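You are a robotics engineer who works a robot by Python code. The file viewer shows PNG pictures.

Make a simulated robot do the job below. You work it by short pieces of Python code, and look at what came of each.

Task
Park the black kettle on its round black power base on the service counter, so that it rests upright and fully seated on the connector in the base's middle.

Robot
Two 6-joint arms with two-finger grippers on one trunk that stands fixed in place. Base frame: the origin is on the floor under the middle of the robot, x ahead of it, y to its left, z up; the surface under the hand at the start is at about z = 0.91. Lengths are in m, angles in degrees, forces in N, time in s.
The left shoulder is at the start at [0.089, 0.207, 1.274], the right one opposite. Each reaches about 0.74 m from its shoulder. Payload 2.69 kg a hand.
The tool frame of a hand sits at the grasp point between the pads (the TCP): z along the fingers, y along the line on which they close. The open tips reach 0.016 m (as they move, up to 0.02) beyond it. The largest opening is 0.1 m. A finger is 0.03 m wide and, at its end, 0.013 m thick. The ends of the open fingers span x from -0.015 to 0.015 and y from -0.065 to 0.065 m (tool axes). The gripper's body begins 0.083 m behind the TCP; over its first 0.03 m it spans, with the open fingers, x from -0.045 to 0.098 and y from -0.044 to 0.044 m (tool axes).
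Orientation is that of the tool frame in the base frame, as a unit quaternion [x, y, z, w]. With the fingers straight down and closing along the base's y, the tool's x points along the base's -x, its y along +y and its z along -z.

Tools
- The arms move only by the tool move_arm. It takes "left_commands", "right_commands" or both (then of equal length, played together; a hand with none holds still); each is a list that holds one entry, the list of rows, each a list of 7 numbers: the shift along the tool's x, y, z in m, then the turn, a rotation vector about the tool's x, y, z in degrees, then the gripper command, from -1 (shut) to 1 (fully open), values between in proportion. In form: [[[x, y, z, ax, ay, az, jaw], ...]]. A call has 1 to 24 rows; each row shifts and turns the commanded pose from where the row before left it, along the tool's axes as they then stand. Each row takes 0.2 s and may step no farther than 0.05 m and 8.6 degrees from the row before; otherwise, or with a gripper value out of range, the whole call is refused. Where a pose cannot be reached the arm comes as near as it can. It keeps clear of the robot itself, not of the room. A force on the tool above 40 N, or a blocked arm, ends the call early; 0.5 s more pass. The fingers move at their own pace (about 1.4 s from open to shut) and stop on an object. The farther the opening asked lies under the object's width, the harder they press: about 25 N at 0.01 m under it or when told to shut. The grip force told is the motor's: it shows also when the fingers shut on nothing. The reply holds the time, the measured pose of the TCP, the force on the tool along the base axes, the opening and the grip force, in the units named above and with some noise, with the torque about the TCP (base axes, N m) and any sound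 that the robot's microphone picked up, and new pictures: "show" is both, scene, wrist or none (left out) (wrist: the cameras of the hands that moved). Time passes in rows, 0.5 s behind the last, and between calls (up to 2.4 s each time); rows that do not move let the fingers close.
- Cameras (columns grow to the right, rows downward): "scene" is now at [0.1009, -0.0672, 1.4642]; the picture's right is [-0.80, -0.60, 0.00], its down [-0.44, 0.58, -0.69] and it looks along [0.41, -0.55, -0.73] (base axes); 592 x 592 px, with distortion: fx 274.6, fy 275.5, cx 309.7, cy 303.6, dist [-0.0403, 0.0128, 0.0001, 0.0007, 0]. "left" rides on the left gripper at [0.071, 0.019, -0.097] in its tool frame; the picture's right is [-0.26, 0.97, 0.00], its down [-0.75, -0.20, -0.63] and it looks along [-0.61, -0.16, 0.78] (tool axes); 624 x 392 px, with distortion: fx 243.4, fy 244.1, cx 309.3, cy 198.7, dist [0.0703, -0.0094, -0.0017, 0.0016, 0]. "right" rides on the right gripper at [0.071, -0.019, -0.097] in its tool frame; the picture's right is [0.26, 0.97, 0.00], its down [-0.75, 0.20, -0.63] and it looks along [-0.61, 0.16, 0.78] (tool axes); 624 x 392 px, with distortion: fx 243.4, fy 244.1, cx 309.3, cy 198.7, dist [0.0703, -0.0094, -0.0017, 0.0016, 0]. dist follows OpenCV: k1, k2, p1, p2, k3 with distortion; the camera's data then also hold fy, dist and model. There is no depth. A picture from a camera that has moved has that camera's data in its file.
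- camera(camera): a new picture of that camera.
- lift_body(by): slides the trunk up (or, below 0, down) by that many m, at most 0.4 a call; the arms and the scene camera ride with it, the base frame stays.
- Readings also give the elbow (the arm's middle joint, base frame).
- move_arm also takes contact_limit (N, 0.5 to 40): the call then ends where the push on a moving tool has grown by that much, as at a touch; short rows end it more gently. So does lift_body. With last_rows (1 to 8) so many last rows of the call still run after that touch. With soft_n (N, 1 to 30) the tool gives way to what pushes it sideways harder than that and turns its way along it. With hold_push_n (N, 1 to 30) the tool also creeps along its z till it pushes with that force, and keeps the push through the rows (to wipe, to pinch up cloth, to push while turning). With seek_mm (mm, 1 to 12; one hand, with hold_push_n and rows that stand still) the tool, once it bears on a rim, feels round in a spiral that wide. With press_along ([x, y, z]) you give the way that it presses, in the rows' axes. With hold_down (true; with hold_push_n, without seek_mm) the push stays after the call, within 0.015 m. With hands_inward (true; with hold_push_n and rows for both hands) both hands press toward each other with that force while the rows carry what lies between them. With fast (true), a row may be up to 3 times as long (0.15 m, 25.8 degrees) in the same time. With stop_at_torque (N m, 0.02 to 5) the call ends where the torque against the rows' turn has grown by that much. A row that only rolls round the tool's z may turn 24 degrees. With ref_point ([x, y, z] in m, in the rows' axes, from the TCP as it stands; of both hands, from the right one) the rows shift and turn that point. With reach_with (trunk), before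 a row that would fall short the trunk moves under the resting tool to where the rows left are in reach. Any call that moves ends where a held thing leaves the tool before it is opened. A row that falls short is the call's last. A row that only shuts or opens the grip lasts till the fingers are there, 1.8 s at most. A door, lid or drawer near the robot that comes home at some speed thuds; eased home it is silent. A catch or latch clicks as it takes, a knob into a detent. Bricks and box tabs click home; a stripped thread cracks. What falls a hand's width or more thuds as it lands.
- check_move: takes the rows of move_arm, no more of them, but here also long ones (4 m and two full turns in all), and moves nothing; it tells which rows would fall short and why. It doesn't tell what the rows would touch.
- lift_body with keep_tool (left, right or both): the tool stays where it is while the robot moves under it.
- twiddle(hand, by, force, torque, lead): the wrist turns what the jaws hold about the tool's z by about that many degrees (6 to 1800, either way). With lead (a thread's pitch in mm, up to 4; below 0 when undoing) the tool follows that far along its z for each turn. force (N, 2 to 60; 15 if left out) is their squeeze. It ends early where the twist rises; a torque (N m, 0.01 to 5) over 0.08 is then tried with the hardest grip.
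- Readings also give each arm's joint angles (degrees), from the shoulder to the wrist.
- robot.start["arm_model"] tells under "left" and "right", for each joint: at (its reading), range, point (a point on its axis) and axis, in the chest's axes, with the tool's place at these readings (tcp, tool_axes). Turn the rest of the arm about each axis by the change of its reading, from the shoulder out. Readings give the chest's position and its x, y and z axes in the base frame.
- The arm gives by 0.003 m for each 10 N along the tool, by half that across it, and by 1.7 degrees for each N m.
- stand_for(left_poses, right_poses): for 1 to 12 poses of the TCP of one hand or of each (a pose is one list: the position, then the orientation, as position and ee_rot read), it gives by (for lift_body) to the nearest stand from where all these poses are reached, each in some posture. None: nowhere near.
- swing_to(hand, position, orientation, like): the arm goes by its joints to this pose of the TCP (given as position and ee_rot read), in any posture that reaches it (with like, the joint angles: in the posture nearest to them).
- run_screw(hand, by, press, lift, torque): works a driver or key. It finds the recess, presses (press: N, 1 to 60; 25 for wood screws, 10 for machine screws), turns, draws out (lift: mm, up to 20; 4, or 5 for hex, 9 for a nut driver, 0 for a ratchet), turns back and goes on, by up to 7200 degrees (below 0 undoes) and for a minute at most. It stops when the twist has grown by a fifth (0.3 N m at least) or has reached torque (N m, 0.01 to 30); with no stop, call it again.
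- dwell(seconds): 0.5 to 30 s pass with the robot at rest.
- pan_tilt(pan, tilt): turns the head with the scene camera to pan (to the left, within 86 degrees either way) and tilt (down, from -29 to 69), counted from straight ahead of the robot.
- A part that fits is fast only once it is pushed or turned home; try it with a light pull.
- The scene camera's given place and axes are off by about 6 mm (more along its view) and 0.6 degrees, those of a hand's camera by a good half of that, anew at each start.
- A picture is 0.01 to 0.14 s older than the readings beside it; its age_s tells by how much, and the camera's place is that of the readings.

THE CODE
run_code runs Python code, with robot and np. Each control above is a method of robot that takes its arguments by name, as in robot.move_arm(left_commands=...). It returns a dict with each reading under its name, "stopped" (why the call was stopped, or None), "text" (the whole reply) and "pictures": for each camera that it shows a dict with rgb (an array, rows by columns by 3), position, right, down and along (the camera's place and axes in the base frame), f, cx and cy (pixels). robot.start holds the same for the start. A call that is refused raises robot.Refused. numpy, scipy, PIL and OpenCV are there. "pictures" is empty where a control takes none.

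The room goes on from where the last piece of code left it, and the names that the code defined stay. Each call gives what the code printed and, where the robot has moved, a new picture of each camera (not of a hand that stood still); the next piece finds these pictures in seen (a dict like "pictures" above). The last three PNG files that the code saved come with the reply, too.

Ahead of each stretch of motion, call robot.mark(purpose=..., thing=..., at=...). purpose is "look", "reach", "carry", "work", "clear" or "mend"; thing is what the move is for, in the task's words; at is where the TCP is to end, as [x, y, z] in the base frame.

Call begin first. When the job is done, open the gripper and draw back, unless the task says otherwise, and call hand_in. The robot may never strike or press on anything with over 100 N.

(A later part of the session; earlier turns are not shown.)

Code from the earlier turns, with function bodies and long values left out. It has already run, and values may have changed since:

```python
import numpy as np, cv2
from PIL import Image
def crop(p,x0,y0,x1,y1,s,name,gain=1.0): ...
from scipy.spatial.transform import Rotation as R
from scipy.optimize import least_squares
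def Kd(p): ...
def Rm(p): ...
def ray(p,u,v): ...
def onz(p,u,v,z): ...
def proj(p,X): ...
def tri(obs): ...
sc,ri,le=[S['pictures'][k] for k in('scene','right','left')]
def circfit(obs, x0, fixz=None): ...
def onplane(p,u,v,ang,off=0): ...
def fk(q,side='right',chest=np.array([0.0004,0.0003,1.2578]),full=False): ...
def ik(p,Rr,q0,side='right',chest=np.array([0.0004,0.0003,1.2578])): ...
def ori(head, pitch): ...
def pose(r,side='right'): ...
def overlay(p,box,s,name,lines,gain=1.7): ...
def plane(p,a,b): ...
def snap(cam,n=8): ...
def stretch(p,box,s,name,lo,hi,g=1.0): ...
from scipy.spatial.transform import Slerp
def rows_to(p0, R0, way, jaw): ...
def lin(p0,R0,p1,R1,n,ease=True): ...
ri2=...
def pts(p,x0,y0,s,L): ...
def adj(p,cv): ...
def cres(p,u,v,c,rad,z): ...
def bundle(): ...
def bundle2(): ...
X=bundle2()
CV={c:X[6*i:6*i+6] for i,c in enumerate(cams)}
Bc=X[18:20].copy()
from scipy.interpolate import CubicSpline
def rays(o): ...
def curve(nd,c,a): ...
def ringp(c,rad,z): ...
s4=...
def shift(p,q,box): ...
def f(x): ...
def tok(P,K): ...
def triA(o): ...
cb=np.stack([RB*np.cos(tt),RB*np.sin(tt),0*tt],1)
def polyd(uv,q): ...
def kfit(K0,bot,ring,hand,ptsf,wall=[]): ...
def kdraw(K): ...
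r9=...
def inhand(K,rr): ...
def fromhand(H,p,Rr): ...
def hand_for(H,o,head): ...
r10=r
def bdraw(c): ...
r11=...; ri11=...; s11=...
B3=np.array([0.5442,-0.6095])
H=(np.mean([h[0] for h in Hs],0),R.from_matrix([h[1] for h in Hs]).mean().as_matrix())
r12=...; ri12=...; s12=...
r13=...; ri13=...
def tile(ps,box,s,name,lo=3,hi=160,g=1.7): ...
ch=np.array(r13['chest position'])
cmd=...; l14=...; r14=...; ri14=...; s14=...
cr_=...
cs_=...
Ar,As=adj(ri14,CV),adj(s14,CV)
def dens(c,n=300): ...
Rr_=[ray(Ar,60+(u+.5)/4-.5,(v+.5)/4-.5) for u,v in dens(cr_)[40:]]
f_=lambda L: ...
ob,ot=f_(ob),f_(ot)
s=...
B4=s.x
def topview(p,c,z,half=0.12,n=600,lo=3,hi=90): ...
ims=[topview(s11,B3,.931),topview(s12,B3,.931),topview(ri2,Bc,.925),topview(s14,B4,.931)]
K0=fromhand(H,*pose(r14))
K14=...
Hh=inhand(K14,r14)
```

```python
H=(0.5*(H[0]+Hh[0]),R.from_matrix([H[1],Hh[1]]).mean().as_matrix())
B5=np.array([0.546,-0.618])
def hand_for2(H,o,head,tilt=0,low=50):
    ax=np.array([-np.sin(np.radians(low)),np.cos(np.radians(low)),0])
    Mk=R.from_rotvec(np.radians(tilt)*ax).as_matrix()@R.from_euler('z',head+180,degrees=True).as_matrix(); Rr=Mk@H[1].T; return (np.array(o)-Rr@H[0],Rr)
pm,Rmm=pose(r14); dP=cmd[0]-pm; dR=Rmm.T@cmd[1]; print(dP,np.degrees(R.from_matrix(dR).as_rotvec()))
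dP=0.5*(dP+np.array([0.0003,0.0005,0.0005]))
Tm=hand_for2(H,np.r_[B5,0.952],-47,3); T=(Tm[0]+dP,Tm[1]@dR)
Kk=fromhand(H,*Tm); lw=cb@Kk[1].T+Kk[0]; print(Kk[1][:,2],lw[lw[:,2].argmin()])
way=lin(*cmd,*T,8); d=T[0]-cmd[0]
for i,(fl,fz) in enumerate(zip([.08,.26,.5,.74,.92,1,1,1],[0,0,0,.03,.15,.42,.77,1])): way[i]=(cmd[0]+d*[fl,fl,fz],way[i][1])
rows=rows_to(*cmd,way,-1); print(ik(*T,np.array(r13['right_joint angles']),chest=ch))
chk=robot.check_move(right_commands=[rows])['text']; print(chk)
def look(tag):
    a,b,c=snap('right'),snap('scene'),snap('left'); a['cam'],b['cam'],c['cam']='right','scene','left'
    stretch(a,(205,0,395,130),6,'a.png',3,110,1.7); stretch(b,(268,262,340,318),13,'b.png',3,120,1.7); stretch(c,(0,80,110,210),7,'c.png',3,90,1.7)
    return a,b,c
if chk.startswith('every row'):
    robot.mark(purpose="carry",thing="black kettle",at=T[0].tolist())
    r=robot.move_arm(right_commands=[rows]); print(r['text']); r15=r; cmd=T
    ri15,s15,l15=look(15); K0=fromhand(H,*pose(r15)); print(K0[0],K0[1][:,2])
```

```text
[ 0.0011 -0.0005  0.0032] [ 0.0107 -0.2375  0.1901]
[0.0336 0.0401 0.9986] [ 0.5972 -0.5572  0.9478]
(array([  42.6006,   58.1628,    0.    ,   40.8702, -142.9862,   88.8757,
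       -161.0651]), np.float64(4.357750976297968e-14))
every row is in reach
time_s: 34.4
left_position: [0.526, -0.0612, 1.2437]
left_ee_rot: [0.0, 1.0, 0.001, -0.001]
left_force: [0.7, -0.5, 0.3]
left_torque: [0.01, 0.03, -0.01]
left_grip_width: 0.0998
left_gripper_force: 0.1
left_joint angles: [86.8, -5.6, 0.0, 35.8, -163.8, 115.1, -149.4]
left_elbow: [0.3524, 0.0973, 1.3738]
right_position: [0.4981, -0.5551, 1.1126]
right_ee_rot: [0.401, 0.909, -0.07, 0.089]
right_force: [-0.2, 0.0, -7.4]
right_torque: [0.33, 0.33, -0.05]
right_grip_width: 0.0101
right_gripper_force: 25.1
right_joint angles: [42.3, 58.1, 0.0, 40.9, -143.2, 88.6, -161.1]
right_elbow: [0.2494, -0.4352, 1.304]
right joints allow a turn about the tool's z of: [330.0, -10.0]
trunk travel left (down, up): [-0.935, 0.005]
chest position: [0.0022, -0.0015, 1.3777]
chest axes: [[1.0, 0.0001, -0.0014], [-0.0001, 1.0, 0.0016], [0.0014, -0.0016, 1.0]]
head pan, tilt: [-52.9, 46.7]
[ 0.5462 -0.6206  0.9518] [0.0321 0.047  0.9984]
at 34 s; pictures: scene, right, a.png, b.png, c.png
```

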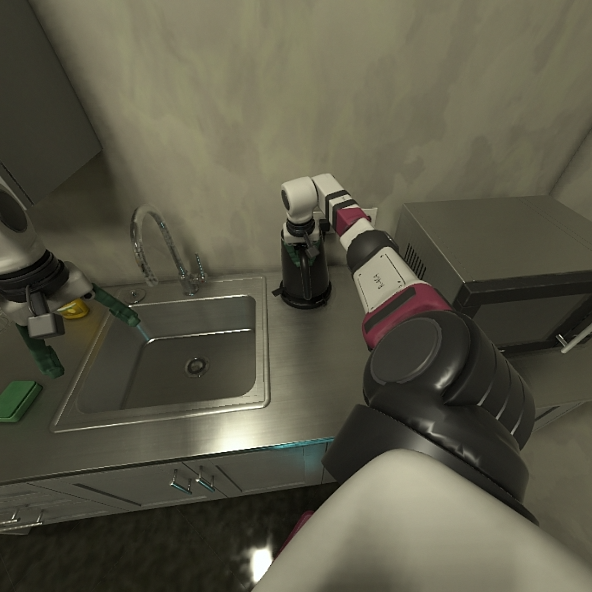

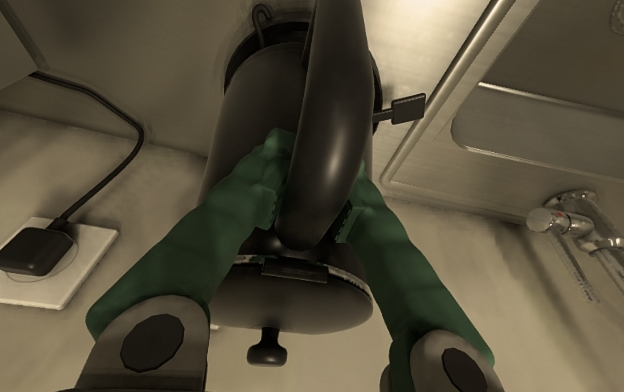

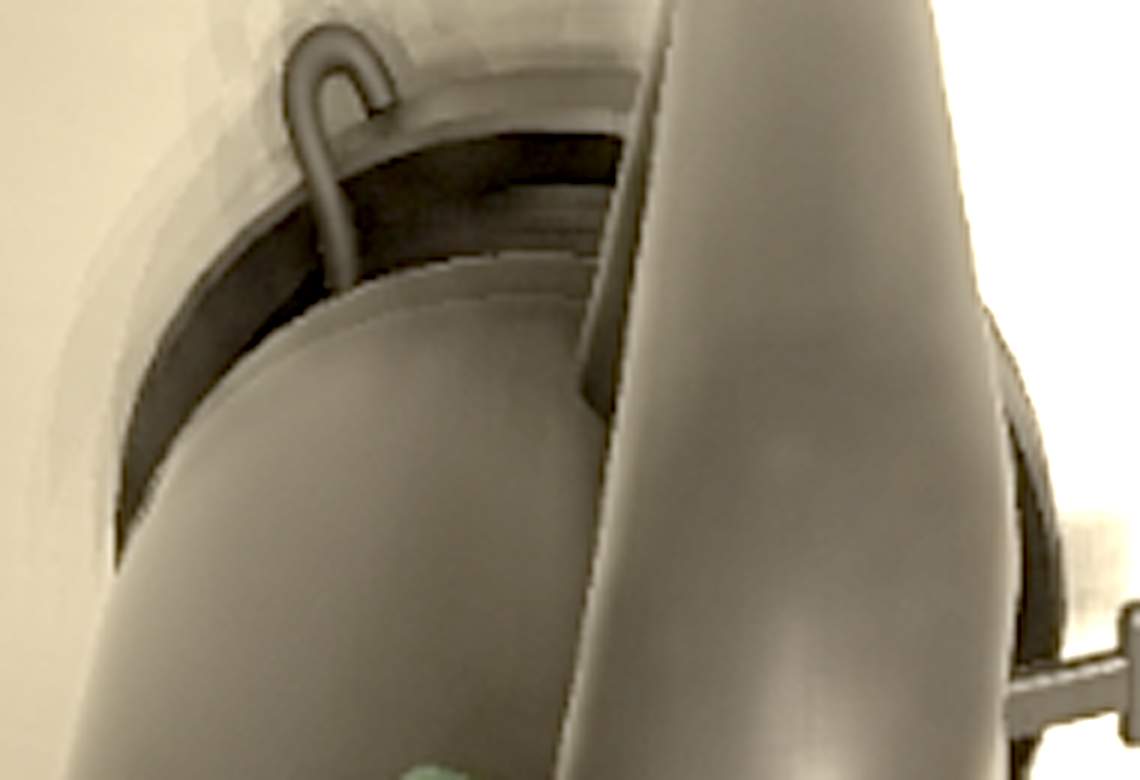

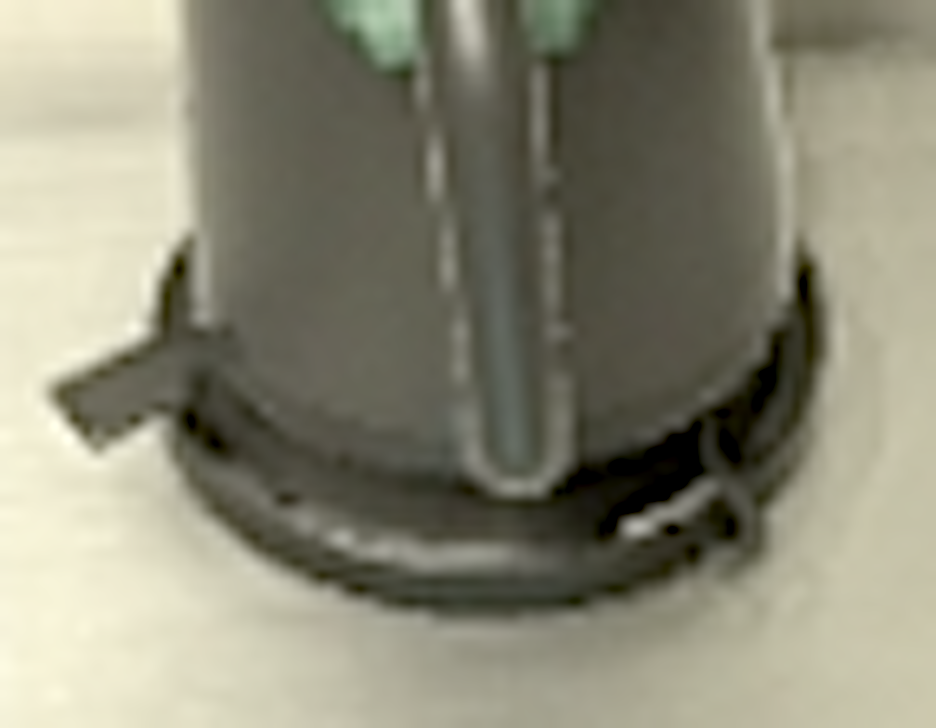

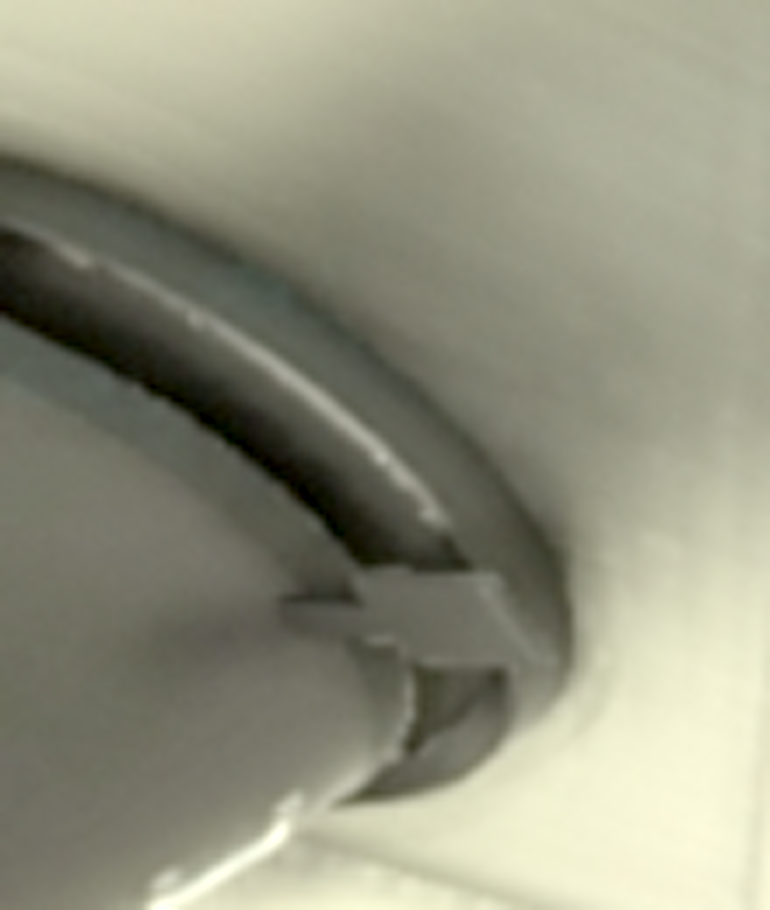

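```python
def relfit(D,K0):
    res={}
    for k,(ob,ot,ok) in D.items():
        f_=lambda L:[(adj(p,CV),u,v) for p,u,v in L]; ob,ot,ok=f_(ob),f_(ot),f_(ok)
        s=least_squares(lambda c:[cres(p,u,v,c,X[26],X[27]) for p,u,v in ob]+[cres(p,u,v,c,X[24],X[25]) for p,u,v in ot],B5,x_scale=.01,loss='soft_l1')
        def g(c):
            uv=proj(ok[0][0],cb@K0[1].T+np.r_[c,K0[0][2]]); return [polyd(uv,np.array([u,v])) for p,u,v in ok]
        s2_=least_squares(g,K0[0][:2],x_scale=.01)
        print(k,'base',s.x,'kettle',s2_.x,'need',s.x-s2_.x,s.fun.round(1),s2_.fun.round(1)); res[k]=(s.x,s2_.x)
    return res
D={'right':(pts(ri15,205,0,6,[(440,85),(510,70),(570,68),(635,74),(200,275),(160,335),(995,330),(1040,430),(1062,550)]),pts(ri15,205,0,6,[(123,440),(114,530),(1062,640)]),pts(ri15,205,0,6,[(175,440),(240,360),(310,305),(400,268),(500,251),(590,255)])),
   'scene':(pts(s15,268,262,13,[(180,465),(245,540),(340,595),(440,617),(540,617),(640,592),(775,500),(818,410)]),pts(s15,268,262,13,[(155,315),(180,250),(808,245),(828,320)]),pts(s15,268,262,13,[(215,385),(290,447),(370,480),(440,491),(600,476),(700,425),(775,340)])),
   'left':(pts(l15,0,80,7,[(20,160),(150,207),(290,287),(400,378),(490,465),(550,545),(572,640)]),pts(l15,0,80,7,[(350,804),(430,793),(490,758)]),pts(l15,0,80,7,[(10,320),(110,368),(210,428),(290,490),(350,565),(412,680),(413,725)]))}
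_=relfit(D,K0)
```

```text
right base [ 0.5455 -0.6189] kettle [ 0.5438 -0.6182] need [ 0.0018 -0.0007] [ 0.1 -0.2 -0.1 -0.1  1.6  0.1  0.6  0.2 -0.3 -1.2 -0.9 -2.1] [ 0.2  0.1 -0.4 -0.2 -0.   0.3]
scene base [ 0.543  -0.6161] kettle [ 0.5391 -0.6115] need [ 0.0039 -0.0047] [ 0.5  0.2 -0.2 -0.3 -0.4 -0.2  0.4  0.8 -0.2 -0.1 -0.5 -0.2] [-0.1  0.2  0.1  0.1 -0.2 -0.   0.1]
left base [ 0.5438 -0.6138] kettle [ 0.5419 -0.613 ] need [ 0.0019 -0.0008] [ 0.1 -0.6 -0.5  0.5  0.2 -0.4  0.6 -0.1 -0.4 -0.2] [ 0.2 -0.  -0.4 -0.5  0.7  0.2 -0.3]
at 34 s; pictures: none, as the robot has not moved
```

```python
d=np.array([0.002,-0.001,0])
zs=[.004,.008]+list(np.arange(.010,.0361,.002))
way=[(cmd[0]+d*min(1,(i+1)/2)+[0,0,-dz],cmd[1]) for i,dz in enumerate(zs)]
rows=rows_to(*cmd,way,-1)
chk=robot.check_move(right_commands=[rows])['text']; print(chk)
if chk.startswith('every row'):
    robot.mark(purpose="carry",thing="black kettle",at=(cmd[0]+d+[0,0,-.025]).tolist())
    r=robot.move_arm(right_commands=[rows],contact_limit=4); print(r['text']); r16=r
    ri16,s16,l16=look(16); K0=fromhand(H,*pose(r16)); print(K0[0],K0[1][:,2])
    print('base shift scene',shift(s15,s16,(290,305,320,314)),'left',shift(l15,l16,(20,95,80,125)))
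```

```text
every row is in reach
time_s: 37.0
left_position: [0.5258, -0.0607, 1.2437]
left_ee_rot: [0.0, 1.0, 0.0, -0.001]
left_force: [-0.1, 0.1, -0.1]
left_torque: [0.04, 0.04, 0.01]
left_grip_width: 0.0998
left_gripper_force: 0.0
left_joint angles: [86.8, -5.6, 0.0, 35.8, -163.8, 115.1, -149.4]
left_elbow: [0.3524, 0.0973, 1.3738]
right_position: [0.5017, -0.5542, 1.0937]
right_ee_rot: [0.4, 0.909, -0.073, 0.09]
right_force: [0.4, 0.5, -5.5]
right_torque: [0.11, 0.24, 0.02]
right_grip_width: 0.0101
right_gripper_force: 24.6
right_joint angles: [42.2, 56.4, 0.0, 38.0, -144.4, 85.0, -161.9]
right_elbow: [0.253, -0.4279, 1.2943]
right joints allow a turn about the tool's z of: [330.0, -10.0]
trunk travel left (down, up): [-0.935, 0.005]
chest position: [0.0013, -0.0014, 1.3779]
chest axes: [[1.0, 0.0001, -0.0013], [-0.0001, 1.0, 0.0011], [0.0013, -0.0011, 1.0]]
head pan, tilt: [-52.9, 46.7]
stopped in row 10 (right hand): the force on the tool changed by as much as was asked; the commanded pose now lies on the row's line, as far along as the tool got
[ 0.5498 -0.6206  0.9333] [0.0327 0.0534 0.998 ]
base shift scene [ 0.1891 -0.5651] left [-1.7924  0.4291]
at 37 s; pictures: scene, right, a.png, b.png, c.png
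```

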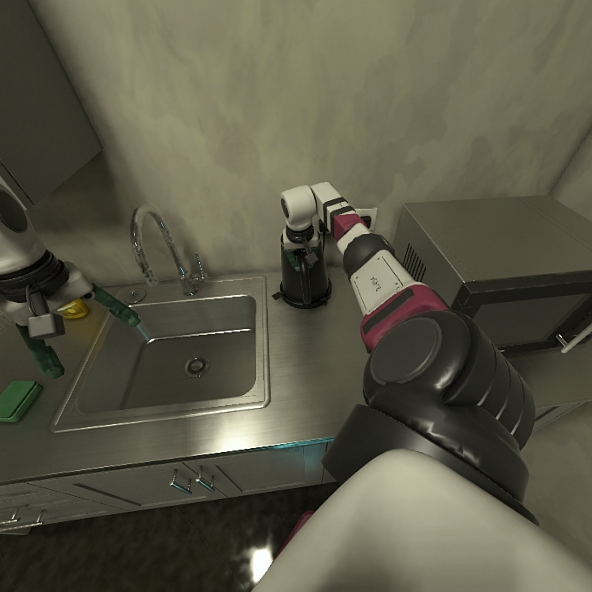

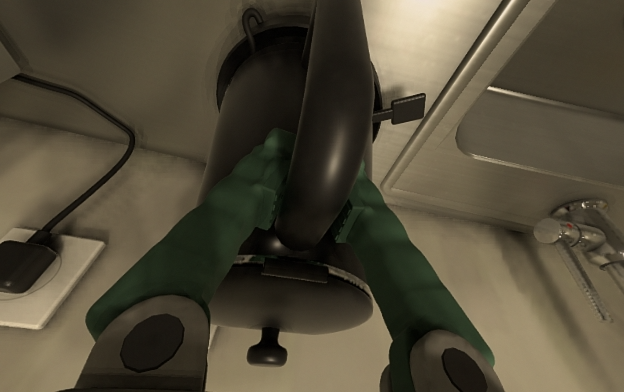

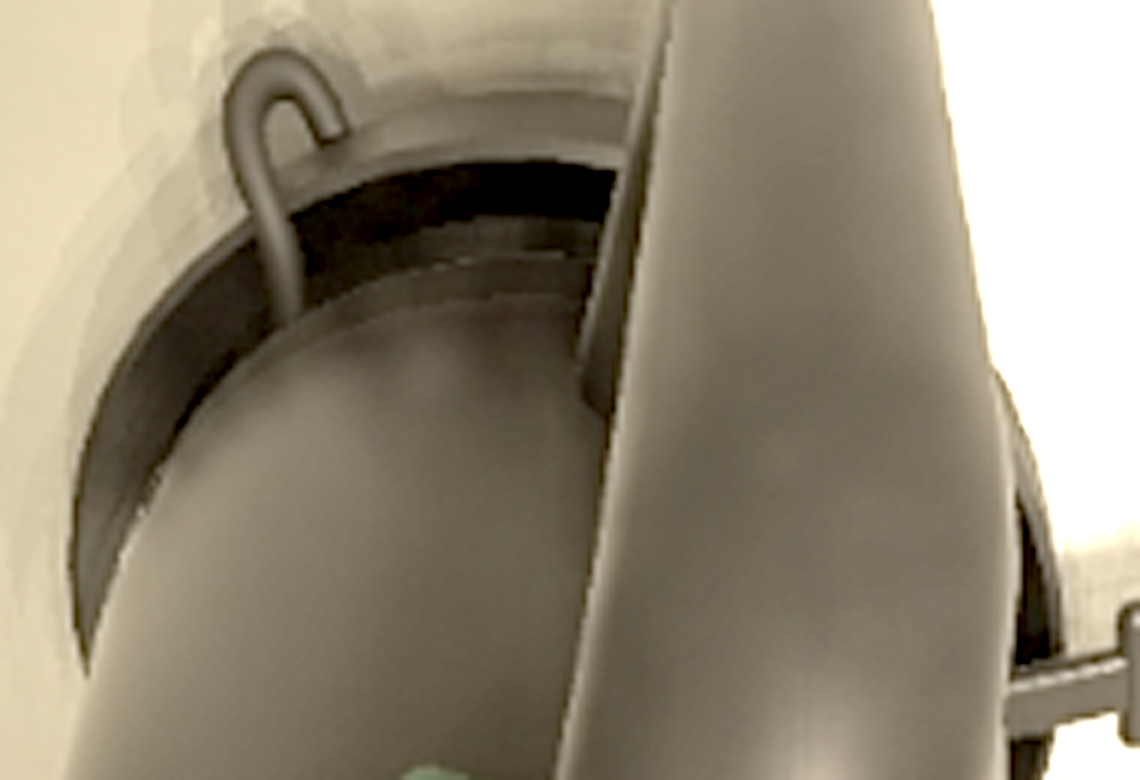

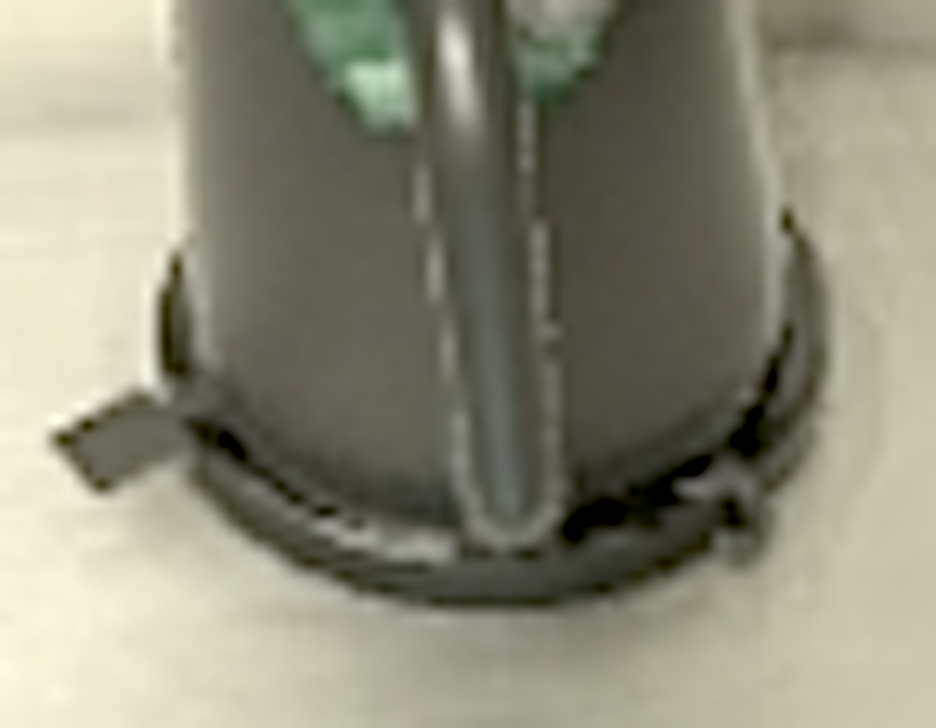

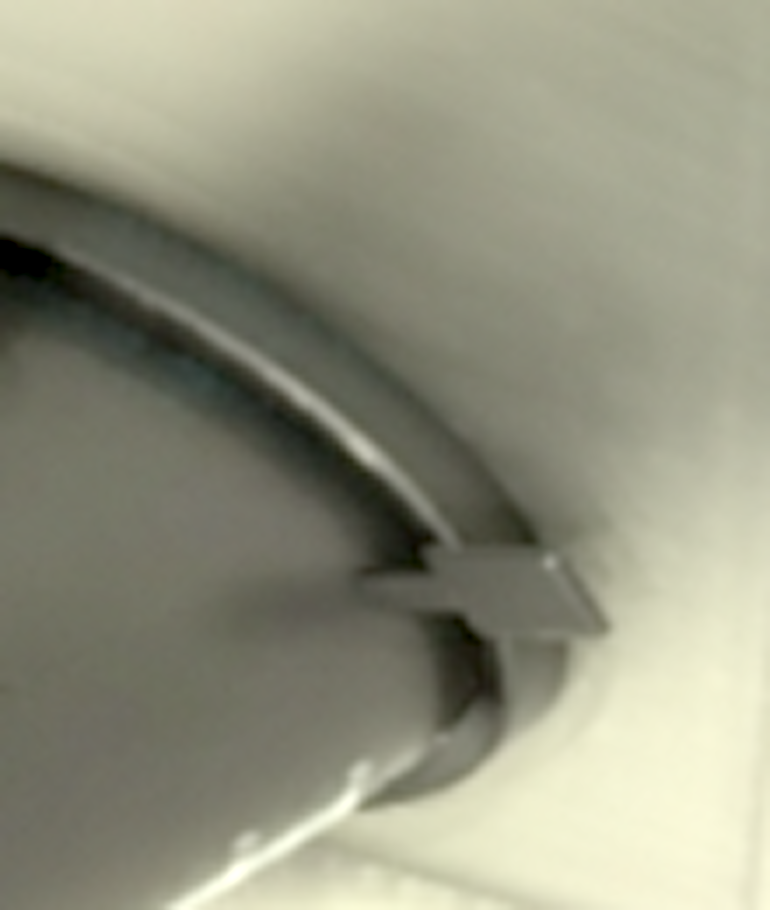

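```python
r=robot.dwell(seconds=1.0); print(r['text']); r17=r
for rr in (r8,r9,r10,r11,r12,r13,r14,r15,r16,r17): print(np.round(rr['right_force'],1),rr['right_torque'],np.round(rr['right_position'],4))
```

```text
time_s: 38.0
left_position: [0.5258, -0.0606, 1.2438]
left_ee_rot: [0.0, 1.0, 0.0, -0.001]
left_force: [0.4, 0.2, -0.2]
left_mean force: [0.0, -0.03, -0.01]
left_torque: [0.0, 0.03, -0.01]
left_grip_width: 0.0998
left_gripper_force: 0.1
left_joint angles: [86.8, -5.6, 0.0, 35.8, -163.8, 115.1, -149.4]
left_elbow: [0.3524, 0.0973, 1.3738]
right_position: [0.5016, -0.5546, 1.0939]
right_ee_rot: [0.4, 0.909, -0.072, 0.091]
right_force: [0.7, 0.6, -6.2]
right_mean force: [0.39, 1.03, -5.67]
right_torque: [0.14, 0.24, 0.06]
right_grip_width: 0.0101
right_gripper_force: 24.5
right_joint angles: [42.3, 56.5, 0.0, 37.8, -144.3, 85.0, -162.1]
right_elbow: [0.253, -0.4277, 1.2964]
trunk travel left (down, up): [-0.935, 0.005]
chest position: [0.0013, -0.0014, 1.3779]
chest axes: [[1.0, 0.0, -0.0013], [0.0, 1.0, 0.0011], [0.0013, -0.0011, 1.0]]
head pan, tilt: [-52.9, 46.7]
[-0.5  0.2 -8.6] [0.11, 0.29, 0.02] [ 0.2787 -0.4579  1.1072]
[ 0.2  0.3 -9.3] [0.19, 0.35, 0.0] [ 0.307  -0.4614  1.1068]
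[ 0.3  0.7 -8.6] [0.26, 0.32, -0.02] [ 0.4706 -0.521   1.1055]
[ 0.  -0.2 -8.9] [0.34, 0.3, -0.03] [ 0.4694 -0.5207  1.1708]
[-0.4 -0.2 -7.2] [0.27, 0.28, 0.03] [ 0.4887 -0.5515  1.1134]
[ 2.   0.5 -3.2] [0.0, 0.18, 0.06] [ 0.4899 -0.5546  1.0964]
[ 0.5 -0.4 -9.7] [0.31, 0.34, 0.01] [ 0.4849 -0.44    1.1332]
[-0.2  0.  -7.4] [0.33, 0.33, -0.05] [ 0.4981 -0.5551  1.1126]
[ 0.4  0.5 -5.5] [0.11, 0.24, 0.02] [ 0.5017 -0.5542  1.0937]
[ 0.7  0.6 -6.2] [0.14, 0.24, 0.06] [ 0.5016 -0.5546  1.0939]
at 38 s; pictures: scene
```

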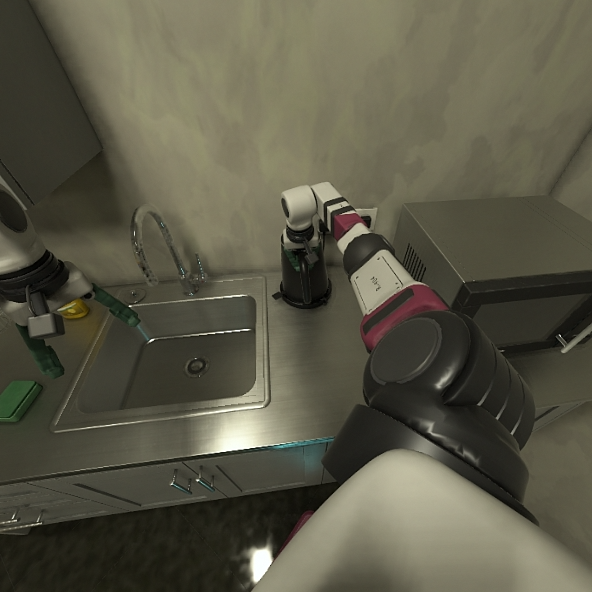

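```python
A4=adj(s4,CV)
sinkR=np.array([onz(A4,u,v,.915) for u,v in[(271,402),(268,340),(266,280)]]); print('sink right edge',sinkR)
print('sink front',onz(A4,265,407,.915),onz(A4,55,431,.915)); print('counter edge',onz(A4,0,483,.912),onz(A4,330,437,.912))
print('microwave',onz(A4,403,204,1.19),onz(adj(s14,CV),465,281,1.19), triA([(sc,414,159),(s4,403,204)]))
def seg(a,b,n=12): return a+(b-a)*np.linspace(0,1,n)[:,None]
Pc=np.array([0.512,-0.630,0.945]); Pd=np.array([0.460,-0.675,0.94])
for dz in(-0.10,-0.14,-0.18,-0.22):
  c_=np.array([0.001,-0.001,1.378+dz])
  for hd_,pi in((-40,50),(-40,57),(-40,63),(-28,50),(-28,57),(-28,63)):
    q,e=ik(Pc,ori(hd_,pi),[20,55,0,40,-140,50,-140],chest=c_); q2,e2=ik(Pd,ori(hd_,pi),q,chest=c_)
    P=fk(q,chest=c_,full=True)[2]
    print(dz,hd_,pi,q.round(0),round(e,2),q2.round(0),round(e2,2),'elbow',P[3].round(2),'wrist',P[5].round(2))
```

```text
sink right edge [[ 0.3604 -0.2414  0.915 ]
 [ 0.498  -0.3769  0.915 ]
 [ 0.6884 -0.5683  0.915 ]]
sink front [ 0.3635 -0.2227  0.915 ] [0.7219 0.131  0.915 ]
counter edge [0.7001 0.246  0.912 ] [ 0.1947 -0.2634  0.912 ]
microwave [ 0.3574 -0.8677  1.19  ] [ 0.1056 -0.6195  1.19  ] (array([ 0.3451, -0.8271,  1.2101]), [array([0.2, 0. ]), array([-0.2, -0. ])])
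-0.1 -40 50 [  26.   56.    0.   37. -134.   43. -172.] 0.09 [  16.   61.    0.   41. -127.   39. -172.] 1.32 elbow [ 0.2  -0.44  1.15] wrist [ 0.41 -0.54  1.1 ]
-0.1 -40 57 [  30.   57.    0.   34. -136.   50. -172.] 1.06 [  20.   62.    0.   39. -128.   47. -172.] 2.2 elbow [ 0.22 -0.44  1.16] wrist [ 0.42 -0.55  1.12]
-0.1 -40 63 [  33.   57.    0.   31. -138.   55. -172.] 2.02 [  23.   62.    0.   37. -130.   53. -172.] 3.08 elbow [ 0.23 -0.44  1.17] wrist [ 0.43 -0.55  1.13]
-0.1 -28 50 [  19.   58.    0.   48. -133.   43. -172.] 2.96 [  10.   63.    0.   51. -127.   38. -172.] 4.17 elbow [ 0.17 -0.45  1.15] wrist [ 0.39 -0.53  1.1 ]
-0.1 -28 57 [  23.   58.    0.   46. -135.   50. -172.] 3.75 [  13.   63.    0.   49. -128.   46. -172.] 4.89 elbow [ 0.19 -0.45  1.15] wrist [ 0.41 -0.53  1.11]
-0.1 -28 63 [  26.   58.    0.   44. -136.   56. -172.] 4.54 [  16.   63.    0.   48. -129.   52. -172.] 5.62 elbow [ 0.2  -0.45  1.16] wrist [ 0.42 -0.53  1.12]
-0.14 -40 50 [  25.   61.    0.   45. -134.   50. -168.] 0.0 [  15.   66.    0.   45. -122.   44. -172.] 0.69 elbow [ 0.19 -0.45  1.13] wrist [ 0.41 -0.55  1.1 ]
-0.14 -40 57 [  31.   60.    0.   39. -134.   56. -172.] 0.49 [  19.   66.    0.   43. -125.   52. -172.] 1.62 elbow [ 0.21 -0.45  1.14] wrist [ 0.43 -0.55  1.12]
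-0.14 -40 63 [  34.   60.    0.   35. -136.   61. -172.] 1.48 [  23.   66.    0.   40. -127.   58. -172.] 2.54 elbow [ 0.22 -0.45  1.15] wrist [ 0.44 -0.55  1.13]
-0.14 -28 50 [  19.   62.    0.   52. -129.   47. -172.] 2.41 [   9.   68.    0.   54. -122.   42. -172.] 3.61 elbow [ 0.17 -0.46  1.12] wrist [ 0.39 -0.54  1.1 ]
-0.14 -28 57 [  23.   62.    0.   50. -131.   55. -172.] 3.25 [  12.   68.    0.   53. -123.   50. -172.] 4.37 elbow [ 0.18 -0.46  1.13] wrist [ 0.41 -0.54  1.11]
-0.14 -28 63 [  26.   62.    0.   48. -133.   61. -172.] 4.08 [  16.   68.    0.   51. -125.   56. -172.] 5.14 elbow [ 0.19 -0.46  1.14] wrist [ 0.42 -0.54  1.12]
-0.18 -40 50 [  25.   65.    0.   51. -132.   56. -165.] 0.0 [  15.   71.    0.   48. -119.   49. -172.] 0.24 elbow [ 0.19 -0.46  1.11] wrist [ 0.41 -0.55  1.1 ]
-0.18 -40 57 [  32.   64.    0.   42. -132.   62. -172.] 0.1 [  20.   70.    0.   45. -122.   57. -172.] 1.22 elbow [ 0.21 -0.46  1.12] wrist [ 0.43 -0.56  1.12]
-0.18 -40 63 [  36.   63.    0.   38. -134.   67. -172.] 1.12 [  24.   70.    0.   43. -124.   63. -172.] 2.17 elbow [ 0.22 -0.45  1.12] wrist [ 0.44 -0.56  1.13]
-0.18 -28 50 [  20.   67.    0.   55. -125.   52. -172.] 2.0 [   8.   73.    0.   57. -117.   45. -172.] 3.19 elbow [ 0.17 -0.47  1.1 ] wrist [ 0.39 -0.54  1.1 ]
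-0.18 -28 57 [  24.   66.    0.   53. -128.   60. -172.] 2.89 [  12.   73.    0.   55. -119.   54. -172.] 4.0 elbow [ 0.18 -0.47  1.11] wrist [ 0.41 -0.54  1.11]
-0.18 -28 63 [  28.   65.    0.   50. -130.   66. -172.] 3.76 [  16.   72.    0.   53. -121.   60. -172.] 4.81 elbow [ 0.19 -0.46  1.11] wrist [ 0.42 -0.54  1.12]
-0.22 -40 50 [  27.   69.    0.   54. -131.   61. -164.] 0.0 [  16.   75.    0.   51. -116.   54. -172.] 0.0 elbow [ 0.18 -0.47  1.09] wrist [ 0.41 -0.55  1.1 ]
-0.22 -40 57 [  34.   67.    0.   44. -131.   68. -171.] 0.0 [  22.   74.    0.   47. -119.   62. -172.] 0.98 elbow [ 0.21 -0.46  1.1 ] wrist [ 0.43 -0.56  1.12]
-0.22 -40 63 [  39.   66.    0.   40. -134.   73. -172.] 0.95 [  26.   74.    0.   45. -123.   68. -172.] 1.98 elbow [ 0.22 -0.46  1.1 ] wrist [ 0.44 -0.56  1.13]
-0.22 -28 50 [  21.   71.    0.   57. -122.   56. -172.] 1.73 [   8.   78.    0.   59. -112.   48. -172.] 2.91 elbow [ 0.17 -0.48  1.09] wrist [ 0.39 -0.55  1.1 ]
-0.22 -28 57 [  26.   70.    0.   55. -125.   64. -172.] 2.69 [  13.   77.    0.   57. -115.   57. -172.] 3.78 elbow [ 0.18 -0.47  1.09] wrist [ 0.41 -0.55  1.11]
-0.22 -28 63 [  30.   69.    0.   52. -128.   70. -172.] 3.6 [  17.   76.    0.   55. -118.   64. -172.] 4.62 elbow [ 0.19 -0.47  1.09] wrist [ 0.42 -0.55  1.12]
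at 38 s; pictures: none, as the robot has not moved
```

```python
def kettle_pts(c,head):
    P=[]; th=np.linspace(0,2*np.pi,24,endpoint=False)
    for z,rad in[(0.915,.08),(0.97,.075),(1.02,.07),(1.06,.065),(1.105,.061),(1.12,.04),(1.14,.012)]:
        P+=[[c[0]+rad*np.cos(a),c[1]+rad*np.sin(a),z] for a in th]
    e=np.array([np.cos(np.radians(head)),np.sin(np.radians(head))])
    for rad,z in[(.085,1.103),(.125,1.09),(.137,1.05),(.137,.96),(-.085,1.105)]: P.append([*(c-rad*e),z])
    return np.array(P)
def arm_clear(q,c_,KP):
    p,Rr,P=fk(q,chest=c_,full=True); out=[]
    for a,b,rad in[(P[1],P[3],.055),(P[3],P[4],.05),(P[4],P[5],.042),(P[5],p-Rr[:,2]*.083,.05),(p-Rr[:,2]*.083,p,.03),(p+Rr@[.071,-.019,-.097],p+Rr@[.09,-.02,-.11],.025)]:
        S_=seg(a,b,15); out.append(np.linalg.norm(KP[:,None]-S_[None],axis=2).min()-rad)
    return np.array(out)
Pc=np.array([0.518,-0.638,0.945]); Pd=np.array([0.460,-0.675,0.94])
for dz in(-0.09,-0.12,-0.15):
  c_=np.array([0.001,-0.001,1.378+dz])
  for hd_,pi in((-54,48),(-54,53),(-56,58)):
    q,e=ik(Pc,ori(hd_,pi),[20,55,0,40,-140,50,-140],chest=c_); q2,e2=ik(Pd,ori(hd_,pi),q,chest=c_)
    print(dz,hd_,pi,q.round(0),round(e,2),q2.round(0),round(e2,2))
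    for c in([.305,-.315],[.325,-.335],[.345,-.355]):
        KP=kettle_pts(np.array(c),-45); print('     ',c,arm_clear(q,c_,KP).round(3))
for c in([.305,-.315],[.325,-.335],[.345,-.355]):
  for h in(-45,-30,-15):
    out=[]
    for z in(0.912,0.96):
        q,e=ik(*hand_for2(H,np.r_[c,z],h),[-10,70,0,135,-115,85,-100],chest=ch); out.append((q.round(0).tolist(),round(float(e),2)))
    print(c,h,out)
```

```text
-0.09 -54 48 [  33.   53.    0.   32. -153.   43. -151.] 0.0 [  21.   59.    0.   38. -141.   41. -155.] 0.0
      [0.305, -0.315] [0.041 0.046 0.073 0.118 0.229 0.149]
      [0.325, -0.335] [0.039 0.041 0.057 0.092 0.202 0.123]
      [0.345, -0.355] [0.042 0.038 0.042 0.067 0.175 0.097]
-0.09 -54 53 [  39.   53.    0.   21. -149.   44. -160.] 0.0 [  25.   59.    0.   30. -137.   44. -163.] 0.0
      [0.305, -0.315] [0.044 0.049 0.074 0.132 0.235 0.152]
      [0.325, -0.335] [0.041 0.042 0.058 0.105 0.208 0.125]
      [0.345, -0.355] [0.042 0.037 0.045 0.08  0.181 0.099]
-0.09 -56 58 [  48.   53.    0.    4. -147.   41. -167.] 0.44 [  33.   58.    0.   19. -136.   46. -169.] 0.0
      [0.305, -0.315] [0.057 0.061 0.075 0.141 0.238 0.151]
      [0.325, -0.335] [0.052 0.05  0.061 0.114 0.211 0.124]
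      [0.345, -0.355] [0.051 0.041 0.048 0.088 0.184 0.099]
-0.12 -54 48 [  31.   56.    0.   40. -152.   50. -149.] 0.0 [  19.   62.    0.   45. -140.   47. -151.] 0.0
      [0.305, -0.315] [0.039 0.046 0.079 0.118 0.229 0.149]
      [0.325, -0.335] [0.039 0.043 0.063 0.092 0.202 0.123]
      [0.345, -0.355] [0.042 0.041 0.047 0.067 0.175 0.097]
-0.12 -54 53 [  35.   56.    0.   32. -148.   52. -156.] 0.0 [  23.   62.    0.   38. -136.   50. -159.] 0.0
      [0.305, -0.315] [0.037 0.042 0.079 0.132 0.235 0.152]
      [0.325, -0.335] [0.034 0.039 0.063 0.105 0.208 0.125]
      [0.345, -0.355] [0.036 0.036 0.049 0.08  0.181 0.099]
-0.12 -56 58 [  44.   56.    0.   18. -148.   52. -162.] 0.0 [  30.   62.    0.   29. -136.   53. -163.] 0.0
      [0.305, -0.315] [0.039 0.044 0.076 0.146 0.242 0.155]
      [0.325, -0.335] [0.034 0.038 0.06  0.12  0.215 0.128]
      [0.345, -0.355] [0.034 0.033 0.046 0.093 0.188 0.102]
-0.15 -54 48 [  30.   59.    0.   46. -151.   56. -148.] 0.0 [  18.   66.    0.   50. -139.   51. -149.] 0.0
      [0.305, -0.315] [0.038 0.051 0.085 0.118 0.229 0.149]
      [0.325, -0.335] [0.042 0.048 0.068 0.092 0.202 0.123]
      [0.345, -0.355] [0.046 0.046 0.052 0.067 0.175 0.097]
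-0.15 -54 53 [  35.   59.    0.   39. -147.   58. -154.] 0.0 [  22.   66.    0.   44. -135.   55. -156.] 0.0
      [0.305, -0.315] [0.032 0.043 0.085 0.132 0.235 0.152]
      [0.325, -0.335] [0.033 0.039 0.068 0.105 0.208 0.125]
      [0.345, -0.355] [0.036 0.038 0.053 0.08  0.181 0.099]
-0.15 -56 58 [  42.   58.    0.   28. -148.   60. -158.] 0.0 [  28.   65.    0.   36. -135.   59. -160.] 0.0
      [0.305, -0.315] [0.027 0.035 0.08  0.146 0.242 0.155]
      [0.325, -0.335] [0.025 0.03  0.063 0.12  0.215 0.128]
      [0.345, -0.355] [0.025 0.028 0.049 0.093 0.188 0.102]
[0.305, -0.315] -45 [([-6.0, 46.0, 0.0, 144.0, -135.0, 115.0, -99.0], 2.01), ([4.0, 57.0, 0.0, 144.0, -116.0, 115.0, -86.0], 2.79)]
[0.305, -0.315] -30 [([-6.0, 49.0, 0.0, 144.0, -132.0, 114.0, -112.0], 0.92), ([4.0, 59.0, 0.0, 144.0, -115.0, 115.0, -101.0], 1.97)]
[0.305, -0.315] -15 [([-14.0, 63.0, 0.0, 144.0, -127.0, 96.0, -122.0], 0.34), ([-8.0, 79.0, 0.0, 144.0, -110.0, 89.0, -114.0], 1.47)]
[0.325, -0.335] -45 [([-3.0, 48.0, 0.0, 140.0, -134.0, 115.0, -100.0], 1.16), ([5.0, 59.0, 0.0, 143.0, -118.0, 115.0, -88.0], 1.64)]
[0.325, -0.335] -30 [([-6.0, 54.0, 0.0, 141.0, -131.0, 109.0, -112.0], 0.0), ([3.0, 63.0, 0.0, 144.0, -117.0, 112.0, -101.0], 0.13)]
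[0.325, -0.335] -15 [([-14.0, 68.0, 0.0, 139.0, -124.0, 91.0, -124.0], 0.0), ([-9.0, 82.0, 0.0, 142.0, -112.0, 86.0, -115.0], 0.0)]
[0.345, -0.355] -45 [([1.0, 49.0, 0.0, 135.0, -134.0, 115.0, -103.0], 0.36), ([7.0, 59.0, 0.0, 137.0, -119.0, 115.0, -93.0], 0.85)]
[0.345, -0.355] -30 [([-5.0, 59.0, 0.0, 135.0, -128.0, 103.0, -114.0], 0.0), ([2.0, 68.0, 0.0, 138.0, -115.0, 104.0, -106.0], 0.0)]
[0.345, -0.355] -15 [([-13.0, 71.0, 0.0, 133.0, -121.0, 86.0, -128.0], 0.0), ([-10.0, 86.0, 0.0, 136.0, -110.0, 80.0, -120.0], 0.0)]
at 38 s; pictures: none, as the robot has not moved
```

```python
cmd=(np.r_[way[-1][0][:2],pose(r17)[0][2]],cmd[1])
CP=np.array([0.345,-0.362])
c_=np.array([0.001,-0.001,1.258]); q,e=ik(Pc,ori(-54,55),[35,55,0,30,-148,50,-156],chest=c_); print(arm_clear(q,c_,kettle_pts(CP,-30)))
dP=np.array([0.0005,0,0.001])
Tm=hand_for2(H,np.r_[CP,0.923],-30); T=(Tm[0]+dP,Tm[1]@dR)
n=15; d=T[0]-cmd[0]; sl=Slerp([0,1],R.from_matrix([cmd[1],T[1]]))
fl=[0,.005,.03,.09,.18,.29,.41,.53,.65,.77,.87,.945,.985,1,1]
zz=[.006,.018,.029,.035,.036,.036,.036,.035,.032,.028,.022,.014,.006,-.003,None]
way=[]
for i in range(n):
    p_=cmd[0]+d*fl[i]; p_[2]=T[0][2] if zz[i] is None else cmd[0][2]+zz[i]
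    way.append((p_,sl(min(1,max(fl[i],0.04*i))).as_matrix()))
q=np.array(r17['right_joint angles'])
for w in way:
    q,e=ik(*w,q,chest=ch); Kk=fromhand(H,w[0]-dP,w[1]@dR.T); print(q.round(0),round(e,2),Kk[0].round(3),(cb@Kk[1].T+Kk[0])[:,2].min().round(3))
rows=rows_to(*cmd,way,-1)
chk=robot.check_move(right_commands=[rows])['text']; print(chk)
if chk.startswith('every row'):
    robot.mark(purpose="mend",thing="black kettle",at=(T[0]-[0,0,.011]).tolist())
    r=robot.move_arm(right_commands=[rows]); print(r['text']); cmd=T
    if r['stopped'] is None:
        way=[(cmd[0]+[0,0,-dz],cmd[1]) for dz in np.arange(.003,.0211,.003)]
        r=robot.move_arm(right_commands=[rows_to(*cmd,way,-1)],contact_limit=7); print(r['text']); r18=r
        K0=fromhand(H,*pose(r18)); print(K0[0],K0[1][:,2])
```

```text
[0.0306 0.0303 0.0426 0.0918 0.1778 0.0944]
[  43.   57.    0.   38. -144.   86. -162.] 0.0 [ 0.548 -0.619  0.938] 0.933
[  43.   58.    0.   40. -143.   88. -162.] 0.0 [ 0.548 -0.617  0.95 ] 0.946
[  40.   59.    0.   46. -141.   91. -160.] 0.0 [ 0.543 -0.61   0.96 ] 0.957
[  36.   61.    0.   56. -137.   95. -156.] 0.0 [ 0.531 -0.595  0.966] 0.963
[  29.   63.    0.   67. -132.   97. -149.] 0.0 [ 0.512 -0.573  0.967] 0.964
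[  22.   66.    0.   79. -126.   98. -143.] 0.0 [ 0.49  -0.545  0.967] 0.964
[  16.   69.    0.   90. -121.   98. -136.] 0.0 [ 0.466 -0.514  0.967] 0.965
[  11.   71.    0.  101. -117.   97. -129.] 0.0 [ 0.441 -0.484  0.966] 0.964
[   6.   73.    0.  111. -114.   96. -123.] 0.0 [ 0.417 -0.453  0.963] 0.961
[   2.   74.    0.  120. -114.   95. -117.] 0.0 [ 0.392 -0.422  0.959] 0.958
[   0.   73.    0.  127. -115.   96. -112.] 0.0 [ 0.372 -0.396  0.953] 0.952
[  -1.   70.    0.  132. -118.   98. -110.] 0.0 [ 0.356 -0.376  0.945] 0.945
[  -3.   67.    0.  135. -120.  100. -110.] 0.0 [ 0.348 -0.366  0.937] 0.937
[  -4.   65.    0.  135. -123.  101. -111.] 0.0 [ 0.345 -0.362  0.928] 0.928
[  -5.   64.    0.  135. -124.  101. -112.] 0.0 [ 0.345 -0.362  0.923] 0.923
every row is in reach
time_s: 41.6
left_position: [0.5234, -0.0617, 1.2425]
left_ee_rot: [0.0, 1.0, 0.0, -0.001]
left_force: [0.3, 0.0, -0.4]
left_torque: [-0.02, 0.05, -0.02]
left_grip_width: 0.0998
left_gripper_force: 0.0
left_joint angles: [86.8, -5.6, 0.0, 35.8, -163.8, 115.1, -149.4]
left_elbow: [0.3524, 0.0973, 1.3738]
right_position: [0.2778, -0.3224, 1.0849]
right_ee_rot: [0.269, 0.958, -0.03, 0.099]
right_force: [-0.5, -1.0, -9.6]
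right_torque: [0.24, 0.39, 0.01]
right_grip_width: 0.0101
right_gripper_force: 24.4
right_joint angles: [-4.3, 63.1, 0.0, 134.6, -124.2, 101.4, -112.1]
right_elbow: [0.0796, -0.4706, 1.2487]
right joints allow a turn about the tool's z of: [280.0, -60.0]
trunk travel left (down, up): [-0.935, 0.005]
chest position: [0.0008, -0.0013, 1.3779]
chest axes: [[1.0, 0.0, -0.001], [0.0, 1.0, 0.0011], [0.001, -0.0011, 1.0]]
head pan, tilt: [-52.9, 46.7]
time_s: 43.4
left_position: [0.5234, -0.0617, 1.2425]
left_ee_rot: [0.0, 1.0, 0.0, -0.001]
left_force: [0.0, -0.2, -0.9]
left_torque: [-0.03, -0.04, 0.0]
left_grip_width: 0.0998
left_gripper_force: 0.1
left_joint angles: [86.8, -5.6, 0.0, 35.8, -163.8, 115.1, -149.3]
left_elbow: [0.3524, 0.0973, 1.3738]
right_position: [0.2783, -0.3207, 1.0738]
right_ee_rot: [0.269, 0.957, -0.029, 0.106]
right_force: [0.6, -0.4, -9.1]
right_torque: [0.2, 0.28, 0.03]
right_grip_width: 0.0101
right_gripper_force: 24.9
right_joint angles: [-6.5, 60.9, 0.0, 134.4, -127.7, 100.2, -113.8]
right_elbow: [0.0714, -0.4633, 1.2368]
right joints allow a turn about the tool's z of: [280.0, -50.0]
trunk travel left (down, up): [-0.935, 0.005]
chest position: [0.0008, -0.0014, 1.3778]
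chest axes: [[1.0, 0.0, -0.0009], [0.0, 1.0, 0.0011], [0.0009, -0.0011, 1.0]]
head pan, tilt: [-52.9, 46.7]
stopped in row 6 (right hand): the force on the tool changed by as much as was asked; the commanded pose now lies on the row's line, as far along as the tool got
[ 0.3479 -0.3618  0.9129] [-0.0126  0.0052  0.9999]
at 43 s; pictures: scene, right
```

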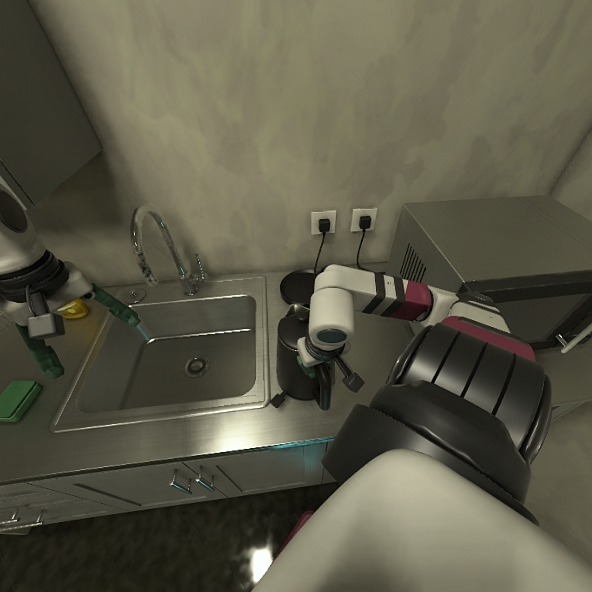

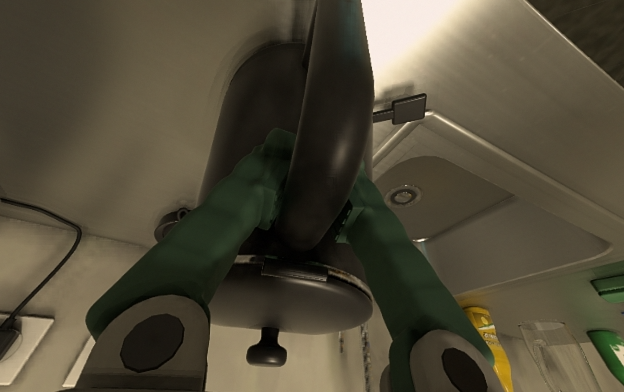

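```python
cmd=(np.r_[cmd[0][:2],pose(r18)[0][2]],cmd[1])
p1=cmd[0]+[0,0,-0.003]
robot.mark(purpose="clear",thing="black kettle",at=(p1+[0.003,0,0.07]).tolist())
r=robot.move_arm(right_commands=[rows_to(*cmd,[(cmd[0]+[0,0,-.002],cmd[1]),(p1,cmd[1]),(p1,cmd[1])],[-1,-1,0.0])]); print(r['text']); r19=r
cmd=(p1,cmd[1]); REL=cmd
ri19=snap('right'); s19=snap('scene'); ri19['cam']='right'; s19['cam']='scene'
stretch(s19,(265,205,365,325),8,'b.png',3,140,1.7)
```

```text
time_s: 45.4
left_position: [0.5238, -0.0611, 1.2443]
left_ee_rot: [0.0, 1.0, 0.0, 0.0]
left_force: [0.2, 0.4, -0.4]
left_torque: [0.01, -0.03, -0.02]
left_grip_width: 0.0998
left_gripper_force: 0.0
left_joint angles: [86.7, -5.6, 0.0, 35.8, -163.8, 115.1, -149.4]
left_elbow: [0.3524, 0.0973, 1.3738]
right_position: [0.2764, -0.3223, 1.0704]
right_ee_rot: [0.266, 0.958, -0.028, 0.1]
right_force: [-0.5, 0.0, 0.1]
right_torque: [-0.01, 0.01, 0.0]
right_grip_width: 0.0503
right_gripper_force: 0.0
right_joint angles: [-6.9, 60.5, 0.0, 133.3, -127.8, 99.6, -115.3]
right_elbow: [0.0682, -0.4622, 1.2327]
right joints allow a turn about the tool's z of: [280.0, -50.0]
trunk travel left (down, up): [-0.935, 0.005]
chest position: [-0.0007, 0.0005, 1.3764]
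chest axes: [[1.0, 0.0001, 0.0], [-0.0001, 1.0, 0.0001], [0.0, -0.0001, 1.0]]
head pan, tilt: [-52.9, 46.7]
at 45 s; pictures: scene, right, b.png
```

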